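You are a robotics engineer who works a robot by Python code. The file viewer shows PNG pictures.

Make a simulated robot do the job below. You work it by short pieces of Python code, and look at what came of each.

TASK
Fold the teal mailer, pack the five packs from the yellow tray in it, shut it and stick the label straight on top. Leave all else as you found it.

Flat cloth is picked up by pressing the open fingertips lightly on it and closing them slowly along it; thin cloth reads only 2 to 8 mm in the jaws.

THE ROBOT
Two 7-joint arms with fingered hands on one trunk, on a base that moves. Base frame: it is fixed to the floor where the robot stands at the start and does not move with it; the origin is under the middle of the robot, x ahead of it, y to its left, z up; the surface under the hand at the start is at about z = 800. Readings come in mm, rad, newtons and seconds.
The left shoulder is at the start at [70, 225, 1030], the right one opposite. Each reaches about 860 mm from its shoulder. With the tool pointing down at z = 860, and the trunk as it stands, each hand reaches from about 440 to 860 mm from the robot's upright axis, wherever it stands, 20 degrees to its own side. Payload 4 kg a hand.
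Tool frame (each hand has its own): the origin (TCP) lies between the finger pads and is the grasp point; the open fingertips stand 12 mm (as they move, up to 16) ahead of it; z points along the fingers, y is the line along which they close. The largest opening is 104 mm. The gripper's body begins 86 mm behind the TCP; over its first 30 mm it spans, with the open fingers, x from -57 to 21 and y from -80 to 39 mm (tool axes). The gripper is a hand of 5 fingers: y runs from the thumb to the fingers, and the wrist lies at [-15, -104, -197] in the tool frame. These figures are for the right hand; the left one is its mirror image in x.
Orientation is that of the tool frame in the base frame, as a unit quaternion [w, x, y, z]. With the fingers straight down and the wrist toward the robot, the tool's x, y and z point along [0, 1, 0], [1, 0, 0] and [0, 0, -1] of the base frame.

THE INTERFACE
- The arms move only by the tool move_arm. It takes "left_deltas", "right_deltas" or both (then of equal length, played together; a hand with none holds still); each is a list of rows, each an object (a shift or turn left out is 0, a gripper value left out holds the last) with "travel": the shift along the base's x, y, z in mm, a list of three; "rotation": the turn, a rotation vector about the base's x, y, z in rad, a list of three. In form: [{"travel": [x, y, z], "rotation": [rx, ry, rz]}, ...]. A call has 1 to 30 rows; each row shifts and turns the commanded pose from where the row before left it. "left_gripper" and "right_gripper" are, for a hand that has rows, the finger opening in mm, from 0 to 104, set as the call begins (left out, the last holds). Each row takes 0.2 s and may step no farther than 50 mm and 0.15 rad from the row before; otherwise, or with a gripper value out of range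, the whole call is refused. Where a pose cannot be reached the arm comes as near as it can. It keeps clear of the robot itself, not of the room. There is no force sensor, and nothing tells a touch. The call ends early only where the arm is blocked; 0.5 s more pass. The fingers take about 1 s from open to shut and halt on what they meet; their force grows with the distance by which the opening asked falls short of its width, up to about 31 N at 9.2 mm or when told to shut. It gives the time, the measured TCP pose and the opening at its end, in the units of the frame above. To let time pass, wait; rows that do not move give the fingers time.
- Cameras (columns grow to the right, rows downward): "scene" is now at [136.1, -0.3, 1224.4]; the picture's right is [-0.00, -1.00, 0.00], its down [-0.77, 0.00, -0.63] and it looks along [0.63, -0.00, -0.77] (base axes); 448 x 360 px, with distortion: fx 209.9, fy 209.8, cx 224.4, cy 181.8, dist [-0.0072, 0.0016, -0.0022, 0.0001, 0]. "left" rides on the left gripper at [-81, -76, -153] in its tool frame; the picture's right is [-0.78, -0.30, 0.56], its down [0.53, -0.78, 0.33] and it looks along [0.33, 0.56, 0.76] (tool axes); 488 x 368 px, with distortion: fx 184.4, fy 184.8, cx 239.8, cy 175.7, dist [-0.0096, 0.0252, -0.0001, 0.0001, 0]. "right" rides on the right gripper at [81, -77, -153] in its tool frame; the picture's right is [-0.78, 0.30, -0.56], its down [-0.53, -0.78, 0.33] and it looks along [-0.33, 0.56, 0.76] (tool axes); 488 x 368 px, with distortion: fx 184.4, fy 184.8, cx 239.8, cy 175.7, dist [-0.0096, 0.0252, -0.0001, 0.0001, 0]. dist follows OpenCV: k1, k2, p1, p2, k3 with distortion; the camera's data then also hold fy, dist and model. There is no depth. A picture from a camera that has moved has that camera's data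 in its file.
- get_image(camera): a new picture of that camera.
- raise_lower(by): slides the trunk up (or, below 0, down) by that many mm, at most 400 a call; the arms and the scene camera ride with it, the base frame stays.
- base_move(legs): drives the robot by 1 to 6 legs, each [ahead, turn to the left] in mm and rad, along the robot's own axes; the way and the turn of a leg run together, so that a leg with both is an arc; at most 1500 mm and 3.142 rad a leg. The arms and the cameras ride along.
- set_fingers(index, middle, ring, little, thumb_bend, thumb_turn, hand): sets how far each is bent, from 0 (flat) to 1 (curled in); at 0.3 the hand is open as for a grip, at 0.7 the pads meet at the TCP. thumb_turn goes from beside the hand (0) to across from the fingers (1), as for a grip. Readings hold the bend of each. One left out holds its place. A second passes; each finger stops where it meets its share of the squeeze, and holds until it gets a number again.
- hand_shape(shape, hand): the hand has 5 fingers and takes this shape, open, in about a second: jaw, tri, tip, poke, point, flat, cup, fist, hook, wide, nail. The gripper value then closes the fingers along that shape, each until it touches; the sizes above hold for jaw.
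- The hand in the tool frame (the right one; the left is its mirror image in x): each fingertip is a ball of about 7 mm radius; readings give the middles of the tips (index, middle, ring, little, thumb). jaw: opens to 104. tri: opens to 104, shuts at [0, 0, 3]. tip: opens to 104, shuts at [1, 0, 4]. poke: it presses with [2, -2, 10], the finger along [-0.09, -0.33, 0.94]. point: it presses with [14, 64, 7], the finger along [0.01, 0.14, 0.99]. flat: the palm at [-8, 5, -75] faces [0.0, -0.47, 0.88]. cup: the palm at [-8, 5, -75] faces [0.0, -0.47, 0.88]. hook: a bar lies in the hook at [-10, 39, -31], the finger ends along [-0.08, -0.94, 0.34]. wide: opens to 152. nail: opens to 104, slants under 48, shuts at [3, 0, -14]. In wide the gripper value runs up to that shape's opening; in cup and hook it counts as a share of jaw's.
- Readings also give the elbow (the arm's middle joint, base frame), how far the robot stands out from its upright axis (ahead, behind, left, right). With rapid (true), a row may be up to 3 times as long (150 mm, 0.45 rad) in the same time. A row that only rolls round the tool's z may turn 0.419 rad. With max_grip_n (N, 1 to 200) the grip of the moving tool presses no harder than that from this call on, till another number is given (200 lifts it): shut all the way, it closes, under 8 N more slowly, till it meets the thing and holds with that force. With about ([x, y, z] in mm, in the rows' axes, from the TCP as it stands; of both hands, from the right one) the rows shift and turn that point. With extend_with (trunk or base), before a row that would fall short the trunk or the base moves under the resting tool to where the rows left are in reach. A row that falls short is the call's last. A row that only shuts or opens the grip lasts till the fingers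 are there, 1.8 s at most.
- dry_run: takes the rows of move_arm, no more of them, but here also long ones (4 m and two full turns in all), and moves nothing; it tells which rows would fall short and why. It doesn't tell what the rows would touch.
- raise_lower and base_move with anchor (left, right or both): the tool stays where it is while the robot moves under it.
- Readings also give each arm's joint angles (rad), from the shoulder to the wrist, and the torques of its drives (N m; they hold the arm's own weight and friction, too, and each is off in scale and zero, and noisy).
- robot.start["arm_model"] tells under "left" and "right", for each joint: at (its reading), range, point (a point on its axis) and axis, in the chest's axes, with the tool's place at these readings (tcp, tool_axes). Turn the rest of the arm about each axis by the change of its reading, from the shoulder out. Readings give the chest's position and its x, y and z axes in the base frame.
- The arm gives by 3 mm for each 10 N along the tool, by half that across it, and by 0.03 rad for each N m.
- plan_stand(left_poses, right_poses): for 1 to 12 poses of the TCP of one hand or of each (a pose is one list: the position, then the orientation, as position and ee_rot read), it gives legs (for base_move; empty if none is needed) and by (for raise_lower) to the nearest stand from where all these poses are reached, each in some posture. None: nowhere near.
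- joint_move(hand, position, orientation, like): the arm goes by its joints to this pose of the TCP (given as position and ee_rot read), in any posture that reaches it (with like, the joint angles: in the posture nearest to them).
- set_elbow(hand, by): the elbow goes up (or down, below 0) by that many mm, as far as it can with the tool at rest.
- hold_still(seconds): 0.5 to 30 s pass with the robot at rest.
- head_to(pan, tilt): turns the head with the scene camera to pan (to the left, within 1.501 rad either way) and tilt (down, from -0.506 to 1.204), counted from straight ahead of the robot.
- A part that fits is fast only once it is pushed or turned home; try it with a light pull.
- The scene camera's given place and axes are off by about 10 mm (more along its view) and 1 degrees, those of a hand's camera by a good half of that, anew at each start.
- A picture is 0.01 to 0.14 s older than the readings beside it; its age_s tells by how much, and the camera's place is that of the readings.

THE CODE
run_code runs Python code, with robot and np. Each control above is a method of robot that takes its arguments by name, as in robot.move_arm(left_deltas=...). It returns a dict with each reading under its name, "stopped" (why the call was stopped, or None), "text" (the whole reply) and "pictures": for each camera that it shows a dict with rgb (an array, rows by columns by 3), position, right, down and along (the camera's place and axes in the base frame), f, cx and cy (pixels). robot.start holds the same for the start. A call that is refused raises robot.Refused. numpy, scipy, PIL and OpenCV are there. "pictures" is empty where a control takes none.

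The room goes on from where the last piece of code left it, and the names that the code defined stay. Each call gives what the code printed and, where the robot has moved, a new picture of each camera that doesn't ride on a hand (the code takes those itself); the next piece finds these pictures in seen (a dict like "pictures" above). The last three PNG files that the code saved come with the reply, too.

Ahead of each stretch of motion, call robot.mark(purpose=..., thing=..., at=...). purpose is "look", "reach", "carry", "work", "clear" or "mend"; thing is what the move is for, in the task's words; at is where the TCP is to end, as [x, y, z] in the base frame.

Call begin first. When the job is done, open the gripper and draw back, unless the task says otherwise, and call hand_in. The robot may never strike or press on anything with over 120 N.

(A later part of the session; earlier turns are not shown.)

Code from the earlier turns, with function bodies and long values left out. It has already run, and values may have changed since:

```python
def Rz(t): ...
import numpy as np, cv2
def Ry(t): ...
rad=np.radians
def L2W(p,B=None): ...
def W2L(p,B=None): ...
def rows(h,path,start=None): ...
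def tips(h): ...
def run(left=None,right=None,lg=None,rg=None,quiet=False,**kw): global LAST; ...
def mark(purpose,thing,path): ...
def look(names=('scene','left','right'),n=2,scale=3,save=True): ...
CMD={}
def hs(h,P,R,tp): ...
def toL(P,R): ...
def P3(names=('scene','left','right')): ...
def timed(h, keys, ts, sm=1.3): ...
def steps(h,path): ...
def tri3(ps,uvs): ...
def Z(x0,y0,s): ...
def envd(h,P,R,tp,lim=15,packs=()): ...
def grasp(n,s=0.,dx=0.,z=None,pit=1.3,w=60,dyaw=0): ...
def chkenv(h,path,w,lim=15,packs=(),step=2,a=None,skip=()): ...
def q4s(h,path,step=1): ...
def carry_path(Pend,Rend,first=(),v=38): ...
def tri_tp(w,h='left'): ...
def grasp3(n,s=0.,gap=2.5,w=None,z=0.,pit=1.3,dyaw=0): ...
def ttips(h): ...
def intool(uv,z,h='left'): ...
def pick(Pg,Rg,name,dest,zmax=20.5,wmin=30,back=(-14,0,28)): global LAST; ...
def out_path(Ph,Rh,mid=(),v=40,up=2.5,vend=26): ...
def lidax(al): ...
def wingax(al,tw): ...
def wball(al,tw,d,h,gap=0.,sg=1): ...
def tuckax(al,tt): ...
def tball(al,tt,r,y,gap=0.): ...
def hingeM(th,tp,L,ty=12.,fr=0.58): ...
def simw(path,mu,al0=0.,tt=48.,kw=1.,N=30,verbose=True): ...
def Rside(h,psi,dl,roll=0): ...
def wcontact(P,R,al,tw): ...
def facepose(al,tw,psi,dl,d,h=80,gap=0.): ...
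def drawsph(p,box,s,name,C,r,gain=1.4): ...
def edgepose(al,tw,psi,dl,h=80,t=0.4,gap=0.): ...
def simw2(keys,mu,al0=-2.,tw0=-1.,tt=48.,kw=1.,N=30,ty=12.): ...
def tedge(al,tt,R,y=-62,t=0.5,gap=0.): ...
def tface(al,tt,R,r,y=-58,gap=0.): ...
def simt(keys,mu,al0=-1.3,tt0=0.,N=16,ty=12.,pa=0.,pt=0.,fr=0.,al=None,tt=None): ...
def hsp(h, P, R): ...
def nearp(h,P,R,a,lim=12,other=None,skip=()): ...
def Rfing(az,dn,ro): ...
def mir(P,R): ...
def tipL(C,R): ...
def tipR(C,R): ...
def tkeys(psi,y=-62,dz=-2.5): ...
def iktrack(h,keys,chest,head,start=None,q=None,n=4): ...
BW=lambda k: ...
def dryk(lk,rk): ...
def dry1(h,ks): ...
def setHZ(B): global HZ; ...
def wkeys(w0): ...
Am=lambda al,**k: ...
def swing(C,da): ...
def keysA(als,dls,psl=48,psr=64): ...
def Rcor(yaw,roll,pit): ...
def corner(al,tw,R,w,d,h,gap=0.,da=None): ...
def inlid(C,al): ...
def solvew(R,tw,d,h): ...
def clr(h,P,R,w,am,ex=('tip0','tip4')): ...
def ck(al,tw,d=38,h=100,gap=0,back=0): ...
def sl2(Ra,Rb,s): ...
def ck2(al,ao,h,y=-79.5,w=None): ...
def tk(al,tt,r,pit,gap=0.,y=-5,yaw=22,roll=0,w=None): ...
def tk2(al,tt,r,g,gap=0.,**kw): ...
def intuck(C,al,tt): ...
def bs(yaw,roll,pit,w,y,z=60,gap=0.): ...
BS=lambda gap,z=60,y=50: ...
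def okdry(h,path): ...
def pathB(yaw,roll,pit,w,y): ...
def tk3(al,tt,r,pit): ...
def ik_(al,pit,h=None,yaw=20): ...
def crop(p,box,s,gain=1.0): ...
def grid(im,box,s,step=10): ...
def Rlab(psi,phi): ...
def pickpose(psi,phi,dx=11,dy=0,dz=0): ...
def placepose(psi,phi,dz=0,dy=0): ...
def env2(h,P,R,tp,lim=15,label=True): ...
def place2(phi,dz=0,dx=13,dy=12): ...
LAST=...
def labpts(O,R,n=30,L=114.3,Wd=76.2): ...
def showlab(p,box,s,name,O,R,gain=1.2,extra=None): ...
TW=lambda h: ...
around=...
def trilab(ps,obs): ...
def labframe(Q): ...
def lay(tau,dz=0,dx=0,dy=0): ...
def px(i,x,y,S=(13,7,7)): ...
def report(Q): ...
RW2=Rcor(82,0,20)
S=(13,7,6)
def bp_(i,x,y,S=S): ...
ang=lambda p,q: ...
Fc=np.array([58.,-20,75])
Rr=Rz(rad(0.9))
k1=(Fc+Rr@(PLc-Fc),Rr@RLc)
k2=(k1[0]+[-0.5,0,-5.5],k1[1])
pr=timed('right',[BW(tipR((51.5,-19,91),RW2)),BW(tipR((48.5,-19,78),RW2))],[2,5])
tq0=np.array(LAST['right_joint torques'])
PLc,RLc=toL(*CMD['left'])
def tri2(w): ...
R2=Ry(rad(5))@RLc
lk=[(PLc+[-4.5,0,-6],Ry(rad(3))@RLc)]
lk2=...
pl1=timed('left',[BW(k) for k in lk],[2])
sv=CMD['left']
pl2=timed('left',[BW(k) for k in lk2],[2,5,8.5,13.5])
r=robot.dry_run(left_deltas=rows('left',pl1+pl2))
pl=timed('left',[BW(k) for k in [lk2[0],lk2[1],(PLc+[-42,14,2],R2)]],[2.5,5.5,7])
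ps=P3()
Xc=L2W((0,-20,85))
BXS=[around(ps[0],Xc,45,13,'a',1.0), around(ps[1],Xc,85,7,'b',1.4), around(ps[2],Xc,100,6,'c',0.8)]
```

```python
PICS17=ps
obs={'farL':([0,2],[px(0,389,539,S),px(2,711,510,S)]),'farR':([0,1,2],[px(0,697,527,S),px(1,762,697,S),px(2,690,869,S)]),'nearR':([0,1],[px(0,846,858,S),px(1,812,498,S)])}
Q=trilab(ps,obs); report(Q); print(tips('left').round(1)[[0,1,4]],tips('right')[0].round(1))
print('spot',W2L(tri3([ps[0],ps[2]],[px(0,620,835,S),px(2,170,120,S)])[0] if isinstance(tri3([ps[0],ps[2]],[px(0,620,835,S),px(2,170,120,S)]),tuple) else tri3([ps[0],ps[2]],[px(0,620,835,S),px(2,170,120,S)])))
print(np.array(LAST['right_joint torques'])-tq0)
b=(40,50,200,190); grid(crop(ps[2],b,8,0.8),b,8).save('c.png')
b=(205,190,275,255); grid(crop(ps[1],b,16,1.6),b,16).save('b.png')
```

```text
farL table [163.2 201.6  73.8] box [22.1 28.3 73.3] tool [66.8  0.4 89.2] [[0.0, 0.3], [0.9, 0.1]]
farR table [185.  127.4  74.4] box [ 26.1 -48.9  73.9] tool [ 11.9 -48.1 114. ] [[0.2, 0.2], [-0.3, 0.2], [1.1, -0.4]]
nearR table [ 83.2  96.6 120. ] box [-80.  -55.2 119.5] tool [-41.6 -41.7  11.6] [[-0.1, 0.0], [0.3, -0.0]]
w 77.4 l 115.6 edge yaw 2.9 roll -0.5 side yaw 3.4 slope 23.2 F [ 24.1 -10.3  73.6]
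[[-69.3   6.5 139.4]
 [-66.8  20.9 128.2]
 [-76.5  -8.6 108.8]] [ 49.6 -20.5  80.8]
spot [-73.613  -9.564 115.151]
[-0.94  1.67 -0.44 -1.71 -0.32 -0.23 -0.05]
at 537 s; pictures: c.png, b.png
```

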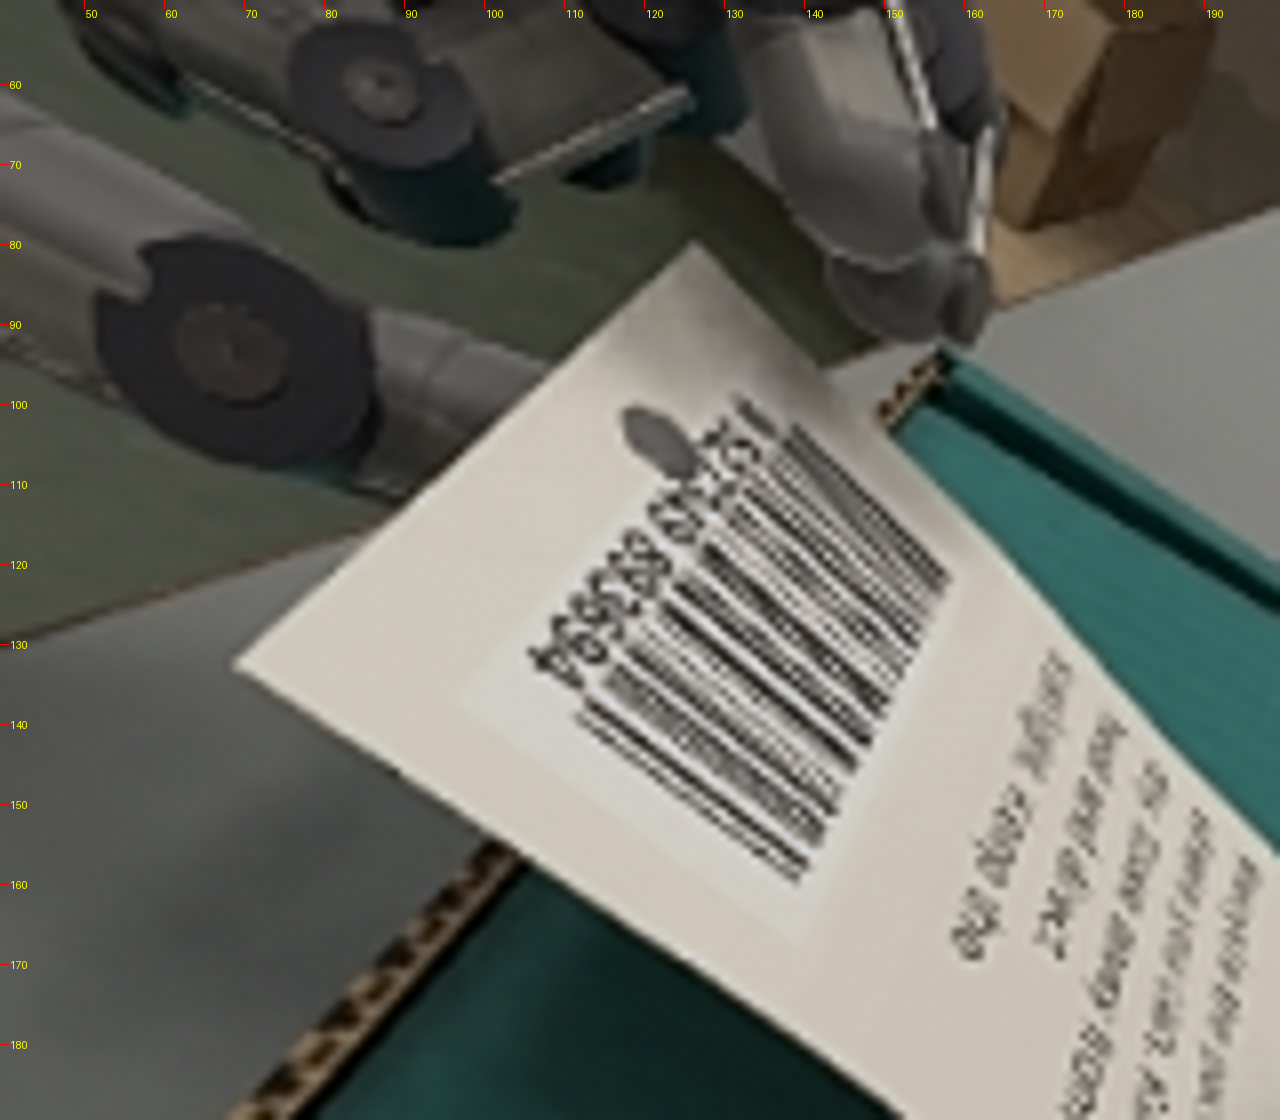

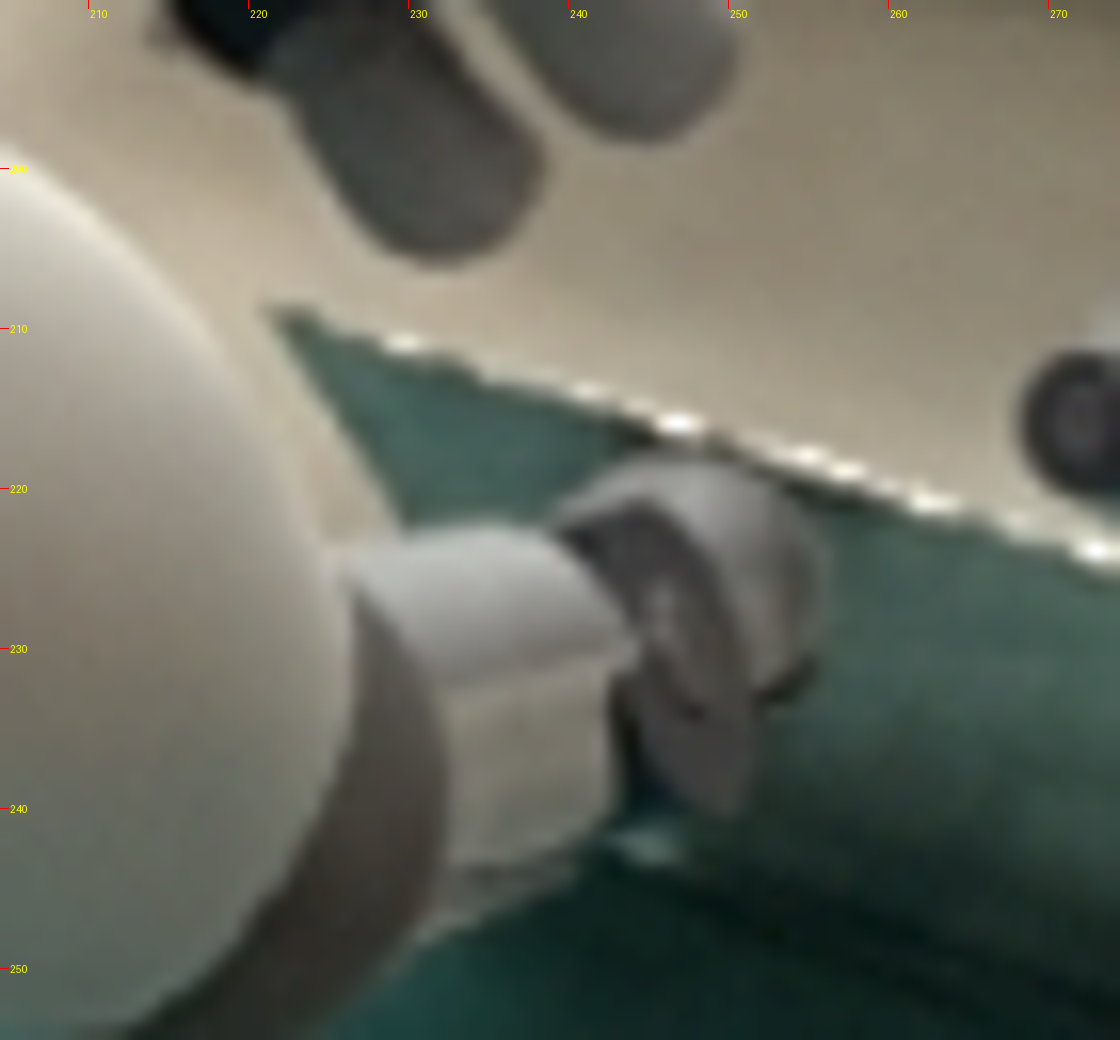

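```python
PLc,RLc=toL(*CMD['left']); Fc=np.array([24.1,-10.3,73.6]); Rr=Rz(rad(-3.0))
kf=(np.array([57.5,-19.5,75.0])+Rr@(PLc-Fc),Rr@RLc); print(PLc,kf[0],env2('left',*BW(kf),tri_tp(20,'left'),25,False))
pl=timed('left',[BW((PLc+[3,-1,3],RLc)),BW((kf[0]+[-6,1,3],kf[1])),BW(kf)],[1.5,6,8]); pr=timed('right',[BW(tipR((50,-19,100),RW2)),BW(tipR((47,-18,112),RW2))],[2,4]); pr=pr+[pr[-1]]*(len(pl)-len(pr))
mark('mend','label',pl); run(pl,pr)
look(); ps=P3()
Xc=L2W((5,-20,90)); BXS=[around(ps[0],Xc,45,13,'a',1.0), around(ps[1],Xc,85,7,'b',1.4), around(ps[2],Xc,100,6,'c',0.8)]; print(BXS)
```

```text
[-75.068   4.588 122.34 ] [-40.753   0.558 123.74 ] ['box~tmcp 16.6']
t 538.8 stopped: None
  left at [-42.6  -0.8 124.7] ypr [-16.3  86.3 -42.8] err [-1.8 -1.4  1. ] rot [ 0.001  0.002 -0.001] w 20.9
    q [-0.101, 0.045, -0.881, 1.419, 1.121, 1.693, -0.515] tq [4.56, -4.55, -0.06, 7.31, -1.02, 0.13, -0.12] elbow [-282.  302.  144.]
  right at [ 49.7 -21.4 117. ] ypr [81.9 20.2  0.3] err [ 0.9 -2.   1.8] rot [ 0.003  0.004 -0.001] w 0.0
    q [0.993, 0.028, -1.126, 0.897, 1.857, -1.251, -1.44] tq [19.8, -4.1, 2.8, 4.4, 0.91, -0.01, -0.02] elbow [-263. -234.  300.]
[(224, 172, 314, 262), (174, 159, 344, 329), (85, 106, 285, 306)]
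at 539 s; pictures: scene, a.png, b.png, c.png
```

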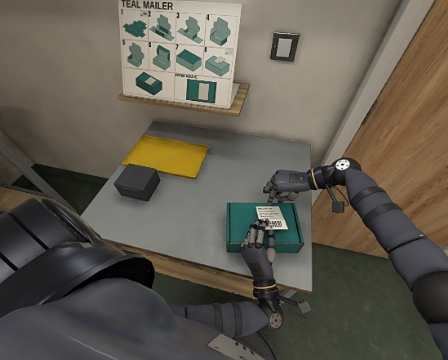

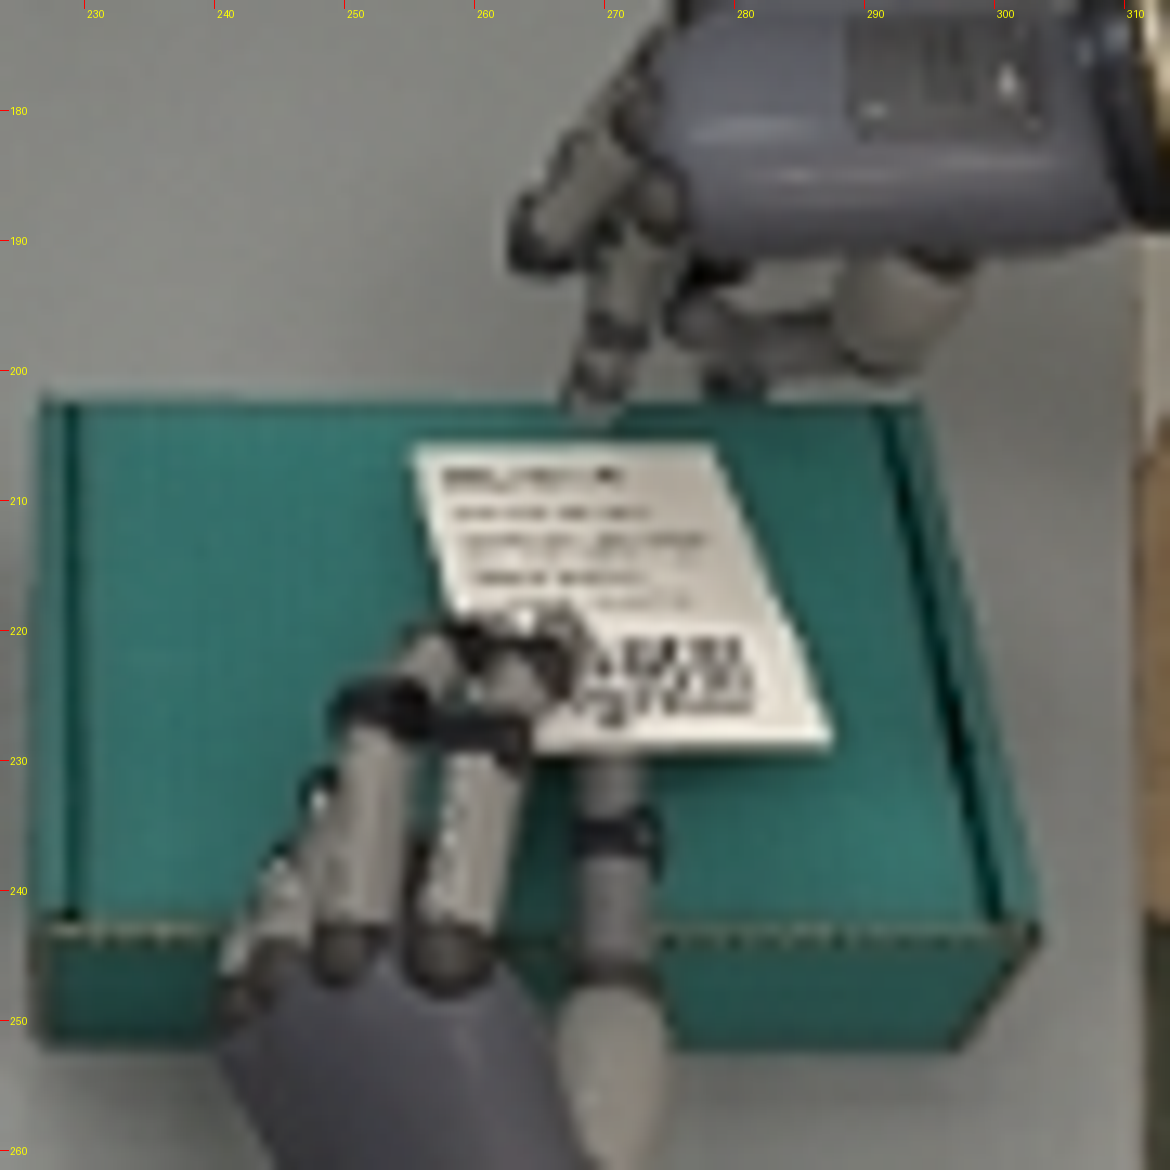

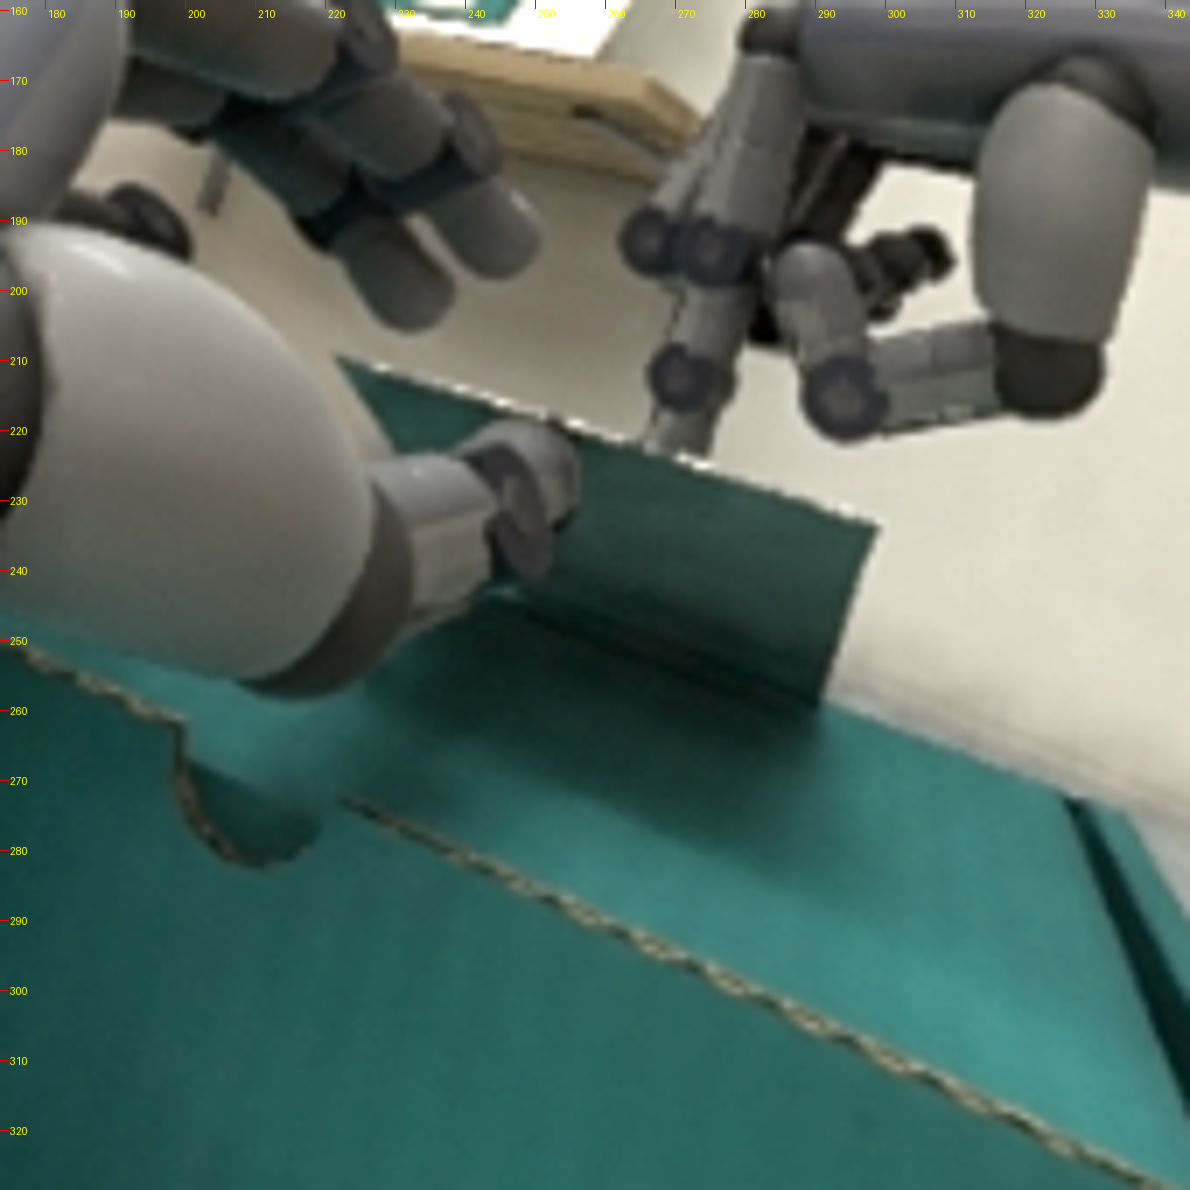

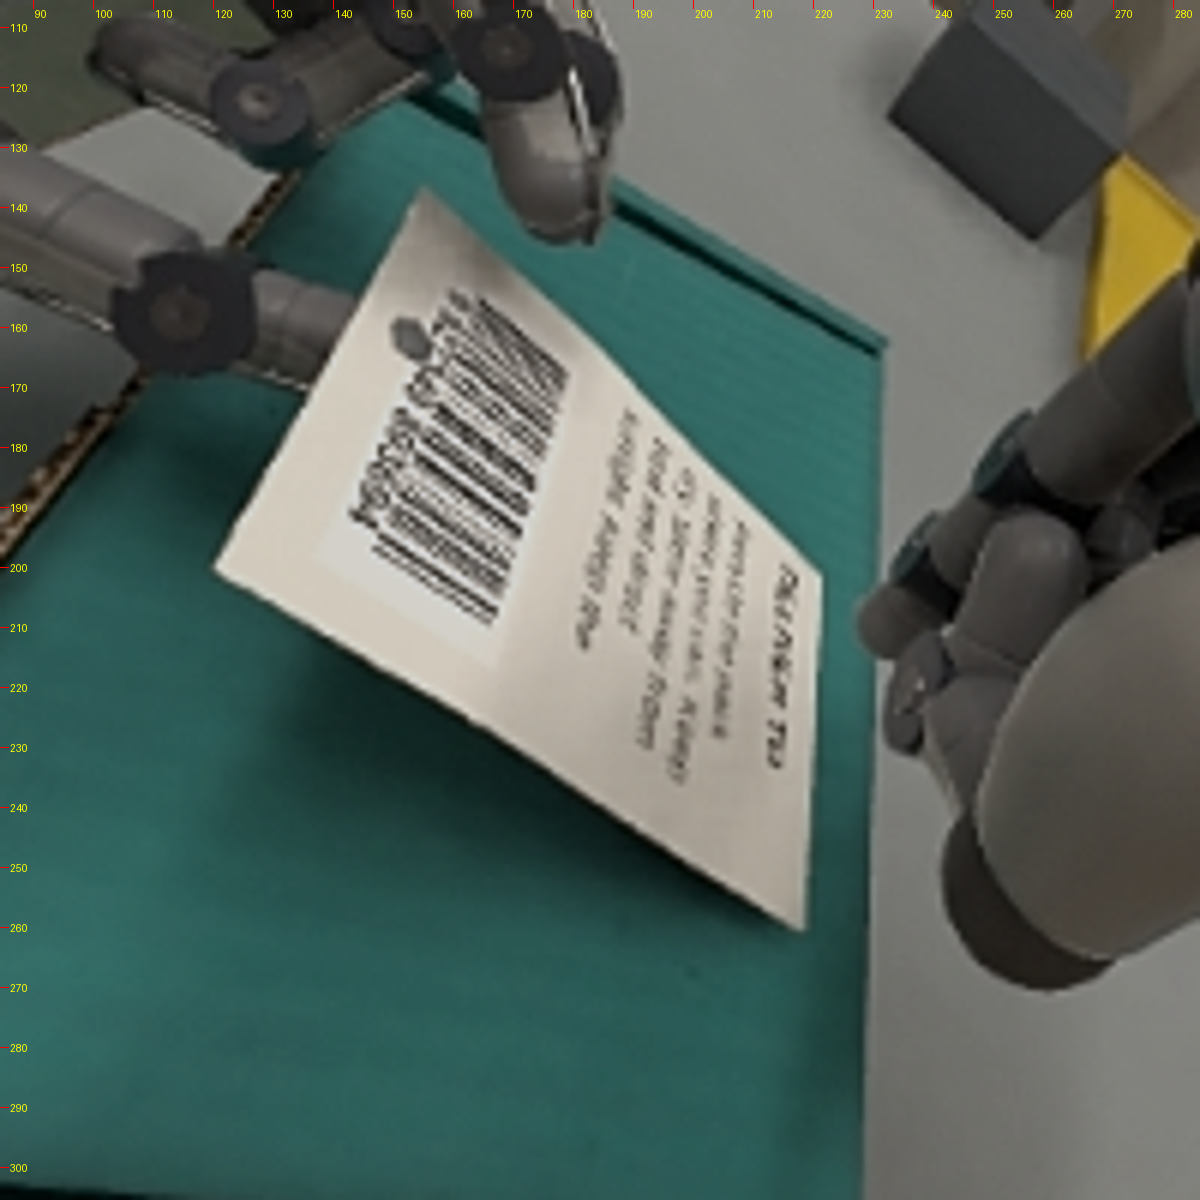

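```python
PICS18=ps
obs={'farL':([0,2],[px(0,409,445,S),px(2,823,574,S)]),'farR':([0,1,2],[px(0,713,441,S),px(1,820,712,S),px(2,806,932,S)]),'nearR':([0,1,2],[px(0,835,743,S),px(1,880,525,S),px(2,212,568,S)]),'nearL':([1,2],[px(1,332,354,S),px(2,423,183,S)])}
Q=trilab(ps,obs); report(Q)
fl,fr=bp_(2,823,574),bp_(2,806,932); b1,b2=bp_(2,882,420),bp_(2,863,1190); print(fl.round(1),fr.round(1),b1.round(1),b2.round(1),ang(fl,fr),ang(b1,b2))
Nc=W2L((Q['nearR']+Q['nearL'])/2); Fc=W2L((Q['farL']+Q['farR'])/2); en=W2L(Q['nearL'])-W2L(Q['nearR']); print(Nc,Fc,en,np.linalg.norm(Nc-Fc))
```

```text
farL table [198.4 202.2  76.1] box [56.5 20.7 75.6] tool [67.   1.8 87.6] [[0.0, 0.2], [0.5, 0.0]]
farR table [217.8 127.1  75.7] box [ 57.9 -56.8  75.2] tool [ 13.  -47.2 113.9] [[-0.1, 0.3], [-0.4, -0.6], [0.5, 1.0]]
nearR table [115.6 100.6 120.3] box [-47.6 -58.9 119.8] tool [-40.6 -42.2  12.8] [[-0.0, 0.1], [-0.3, -0.6], [-0.1, 0.9]]
nearL table [ 96.2 173.9 119.6] box [-49.4  17.  119.1] tool [ 12.9   4.8 -13.3] [[-0.2, -0.5], [-0.2, 0.6]]
w 77.5 l 114.6 edge yaw 1.1 roll 0.3 side yaw 1.2 slope 22.9 F [ 57.2 -18.   75.4]
[56.  20.9 75. ] [ 57.3 -55.9  75. ] [71.2 80.4 75. ] [ 70.4 -90.8  75. ] 0.9702515379383766 -0.28834292093301495
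[-48.524 -20.976 119.485] [ 57.192 -18.028  75.403] [-1.804 75.871 -0.674] 114.57638785164727
at 539 s; pictures: none, as the robot has not moved
```

```python
PLc,RLc=toL(*CMD['left']); K20=np.array([-12.9,-20.2,105.8]); PL5,RL5=PLc.copy(),RLc.copy()
def state(K2,beta):
    Rr=Ry(rad(beta-21))@Rz(rad(-1.1)); return np.array(K2,float)+Rr@(PL5-K20),Rr@RL5
S1=state((19.4-38.1*np.cos(rad(27)),-19.3,75.4+38.1*np.sin(rad(27))),32)
tpl=np.array(LAST['left_fingertips'])
def hh(pLk,c,R):
    o=hs('left',*pLk,tpl); C,r,nm=hsp('right',*tipR(c,R)); D=np.linalg.norm(C[:,None]-o[0][None],axis=2)-r[:,None]-o[1][None]; i,j=np.unravel_index(D.argmin(),D.shape); return nm[i],o[2][j],round(D[i,j])
print('S1',S1[0].round(),env2('left',*BW(S1),tpl,25,False),hh(S1,(38,-20,82),RW2))
for b in (32,36,40,45):
    S2=state((-18.7,-19.3,75.8),b); print(b,S2[0].round(),(tpl@S2[1].T+S2[0])[[0,1,4]].round().tolist(),env2('left',*BW(S2),tpl,25,False),[hh(S2,c,RW2) for c in((0,-20,82),(-6,-28,82),(-6,-28,105))])
S2=state((-18.7,-19.3,75.8),40)
r=robot.dry_run(left_deltas=rows('left',[BW(S1),BW(S2),BW((S2[0]+[-40,0,5],S2[1]))])); print(' | '.join(l for l in r['text'].split('\n') if 'fingertips at' not in l)[:420])
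```

```text
S1 [-38.   2. 116.] ['box~tip_ip 16.3'] ('ph0', 'tip0', 49)
32 [-42.   2.  99.] [[-33.0, 4.0, 115.0], [-31.0, 18.0, 103.0], [-47.0, -10.0, 86.0]] ['box~tip_ip -0.6'] [('pip0', 'tip0', 22), ('pip0', 'tip0', 23), ('dip0', 'tip0', 26)]
36 [-41.   2. 100.] [[-30.0, 4.0, 115.0], [-29.0, 18.0, 104.0], [-46.0, -10.0, 88.0]] ['box~tip_ip 2.4'] [('pip0', 'tip0', 19), ('pip0', 'tip0', 22), ('dip0', 'tip0', 24)]
40 [-39.   2. 102.] [[-27.0, 4.0, 116.0], [-27.0, 18.0, 104.0], [-45.0, -10.0, 90.0]] ['box~tip_ip 5.4'] [('pip0', 'tip0', 17), ('pip0', 'tip0', 20), ('dip0', 'tip0', 22)]
45 [-36.   2. 103.] [[-23.0, 4.0, 117.0], [-25.0, 18.0, 105.0], [-44.0, -10.0, 92.0]] ['box~tip_ip 9.1'] [('pip0', 'tip0', 15), ('pip0', 'tip0', 19), ('dip0', 'tip0', 21)]
every row is in reach
at 539 s; pictures: scene
```

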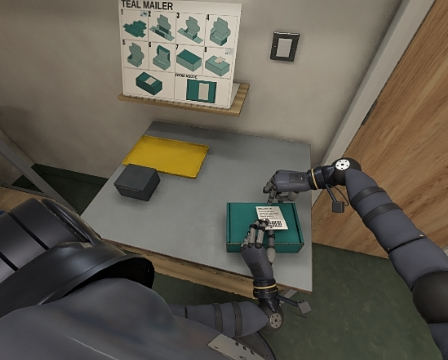

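```python
pr=timed('right',[BW(tipR((40,-18,96),RW2)),BW(tipR((37.5,-17.5,82),RW2)),BW(tipR((37.5,-17.5,74),RW2))],[2,4,6]); pr=pr+[pr[-1]]
pl=timed('left',[BW(S1)],[3.5]); pl=pl+[pl[-1]]*(len(pr)-len(pl))
tq0=np.array(LAST['right_joint torques'])
mark('work','label',pr); run(pl,pr); print(tips('right')[0], np.array(LAST['right_joint torques'])-tq0)
look(); ps=P3()
Xc=L2W((5,-20,85)); BXS=[around(ps[0],Xc,45,13,'a',1.0), around(ps[1],Xc,85,7,'b',1.4), around(ps[2],Xc,100,6,'c',0.8)]; print(BXS)
```

```text
t 540.8 stopped: None
  left at [-38.4   2.  117.3] ypr [ -6.8  71.6 -45.1] err [-0.3  0.   1.8] rot [ 0.    -0.001  0.006] w 20.9
    q [-0.164, 0.047, -0.855, 1.566, 1.248, 1.578, -0.607] tq [3.65, -5.88, -0.71, 7.37, -1.33, 0.12, -0.08] elbow [-300.  314.  146.]
  right at [ 40.7 -18.6  82.7] ypr [81.9 20.4  0.3] err [1.4 0.4 5.5] rot [ 0.007  0.004 -0.001] w 0.0
    q [0.939, 0.023, -1.122, 0.86, 1.843, -1.237, -1.506] tq [16.66, -2.02, 1.51, 2.29, -0.06, 0.43, -0.27] elbow [-272. -227.  286.]
[ 38.79  -15.54   79.988] [-3.14  2.08 -1.29 -2.11 -0.97  0.44 -0.25]
[(224, 173, 314, 263), (178, 148, 348, 318), (110, 95, 310, 295)]
at 541 s; pictures: scene, a.png, b.png, c.png
```

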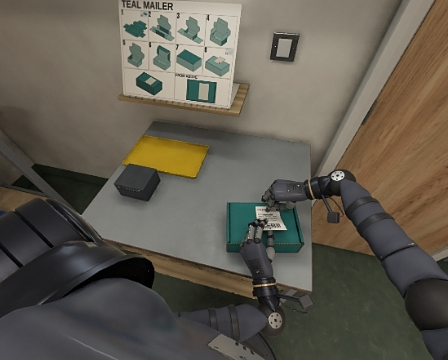

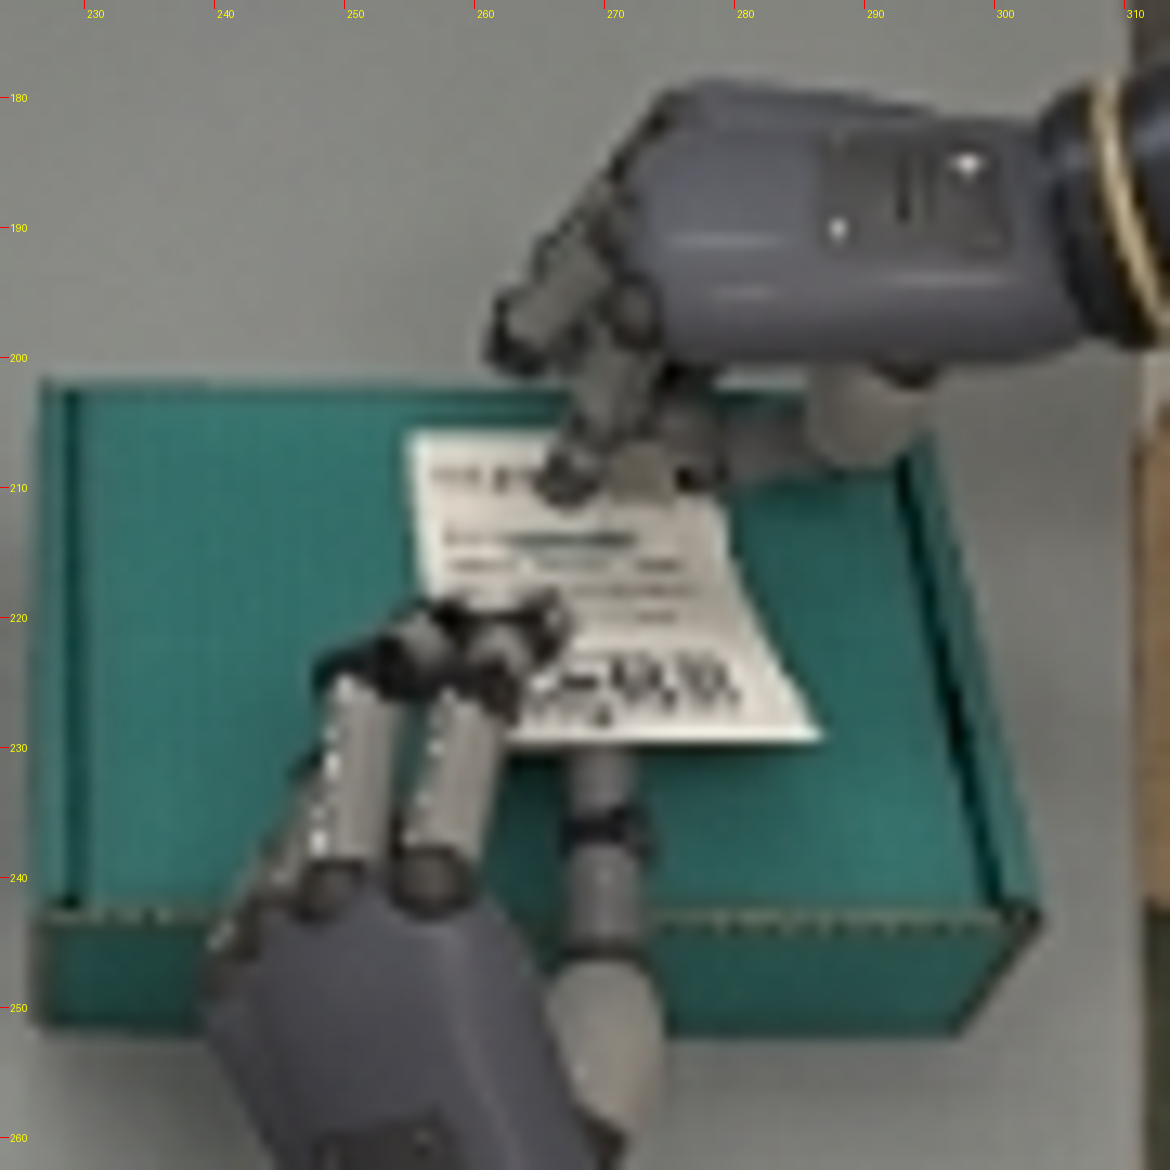

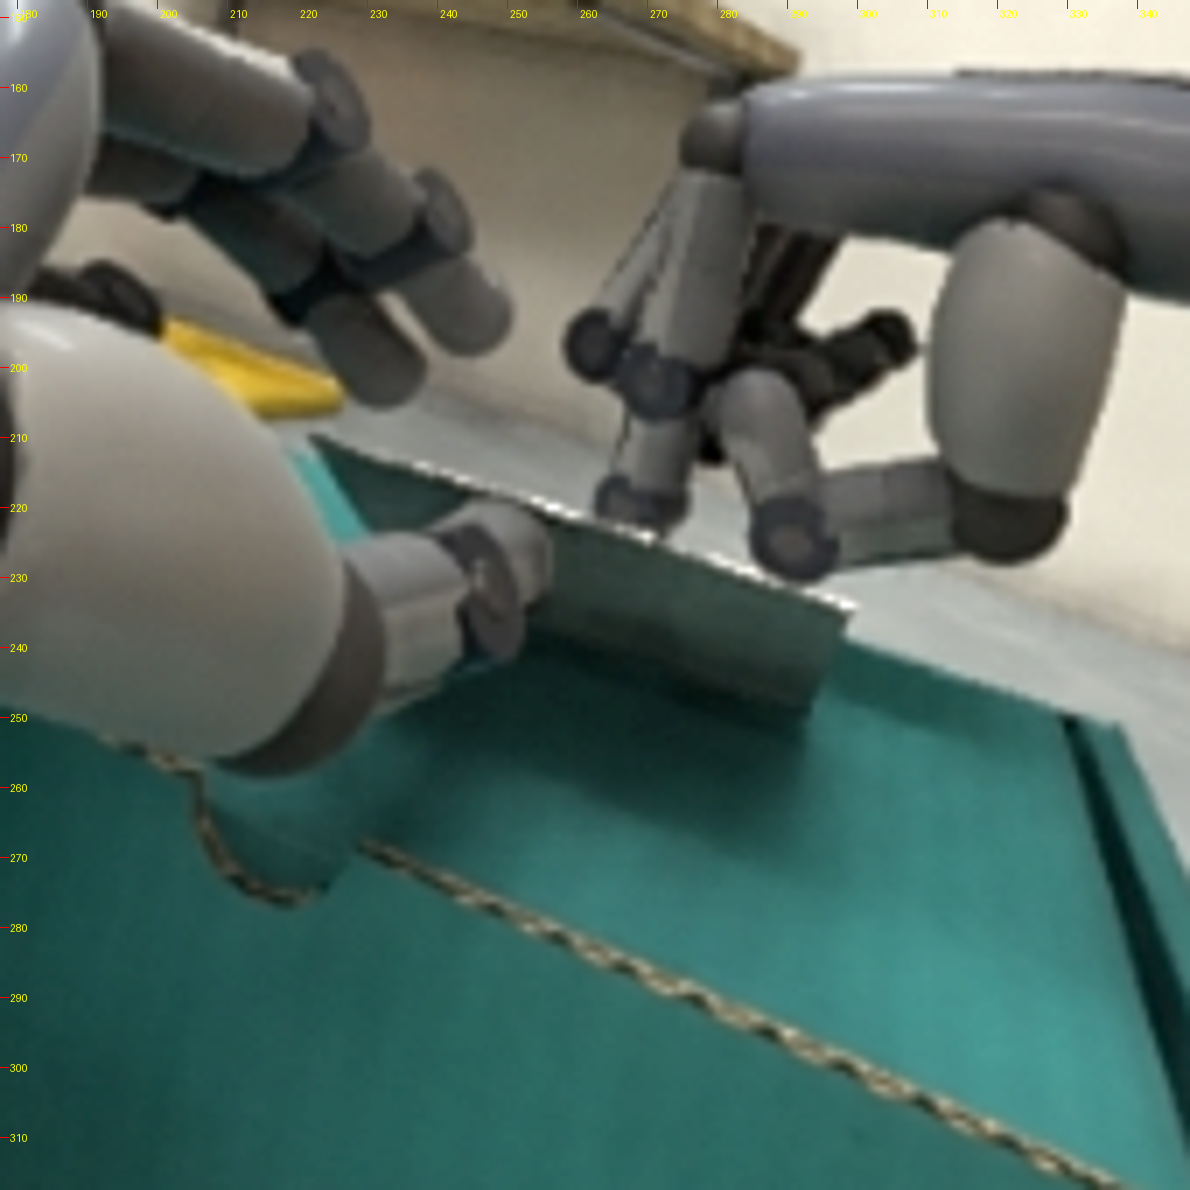

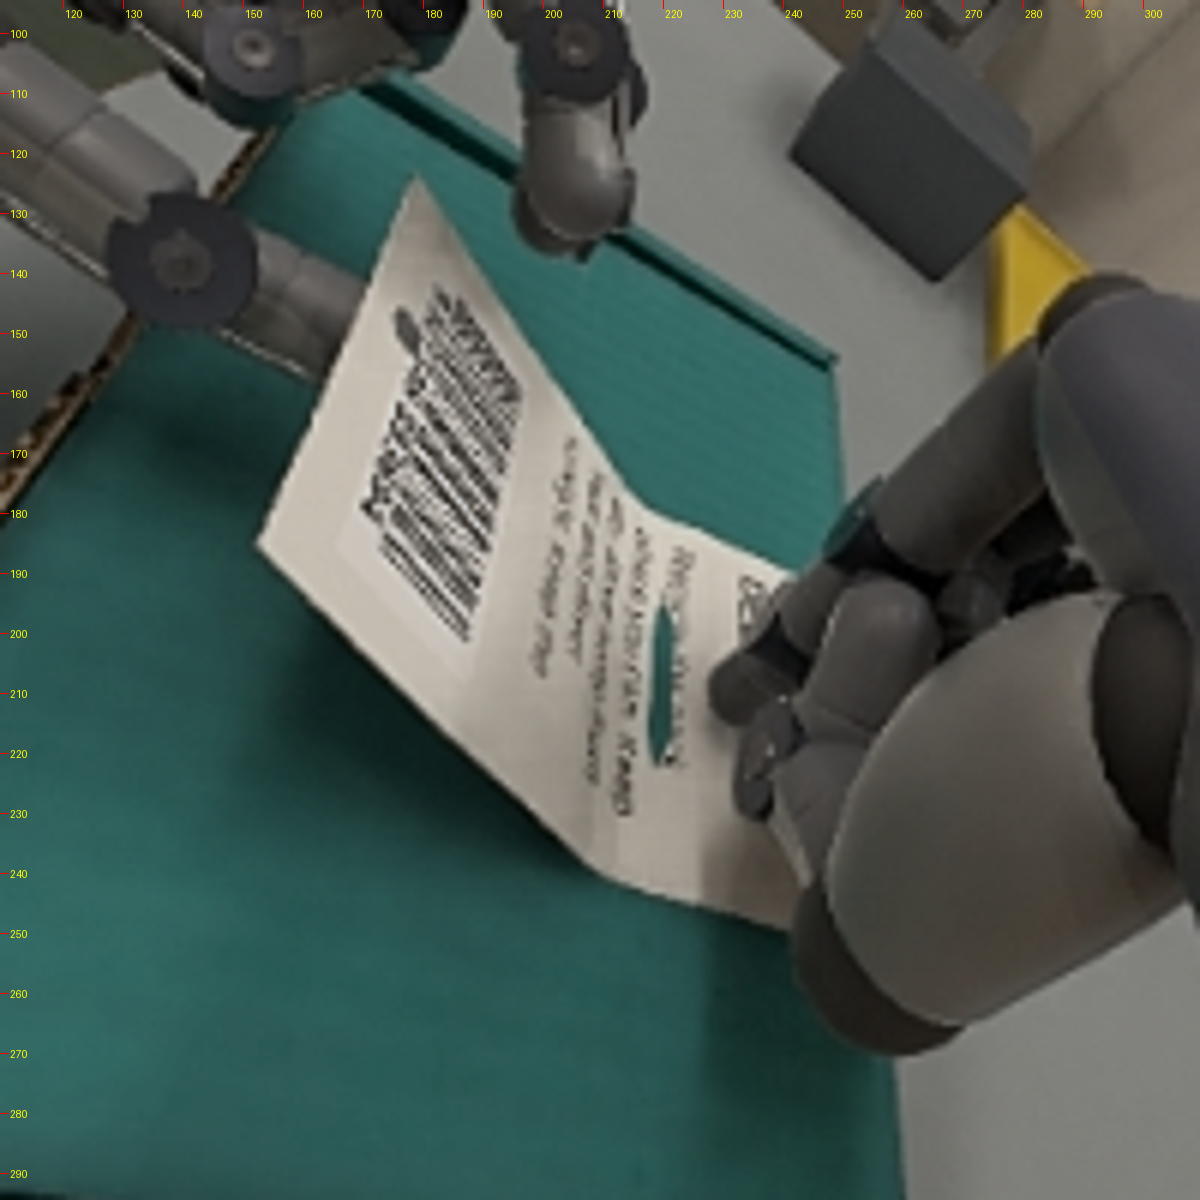

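```python
pr=timed('right',[BW(tipR((35,-18,94),RW2)),BW(tipR((12,-18,104),RW2))],[2,4.5]); print(hh(toL(*CMD['left']),(12,-18,104),RW2))
mark('work','label',pr); run(None,pr)
look(); ps=P3()
Xc=L2W((5,-20,85)); BXS=[around(ps[0],Xc,45,13,'a',1.0), around(ps[1],Xc,85,7,'b',1.4), around(ps[2],Xc,100,6,'c',0.8)]; print(BXS)
```

```text
('pip0', 'tip0', 28)
t 542.3 stopped: None
  right at [ 14.6 -21.1 107.4] ypr [81.9 20.1  0.2] err [ 0.7 -1.6  0.2] rot [ 0.001  0.003 -0.002] w 0.0
    q [0.927, 0.143, -1.15, 1.114, 1.838, -1.199, -1.363] tq [18.27, -3.13, 3.0, 3.87, 0.98, 0.11, -0.08] elbow [-295. -256.  285.]
[(224, 173, 314, 263), (178, 148, 348, 318), (115, 117, 315, 317)]
at 542 s; pictures: scene, a.png, b.png, c.png
```

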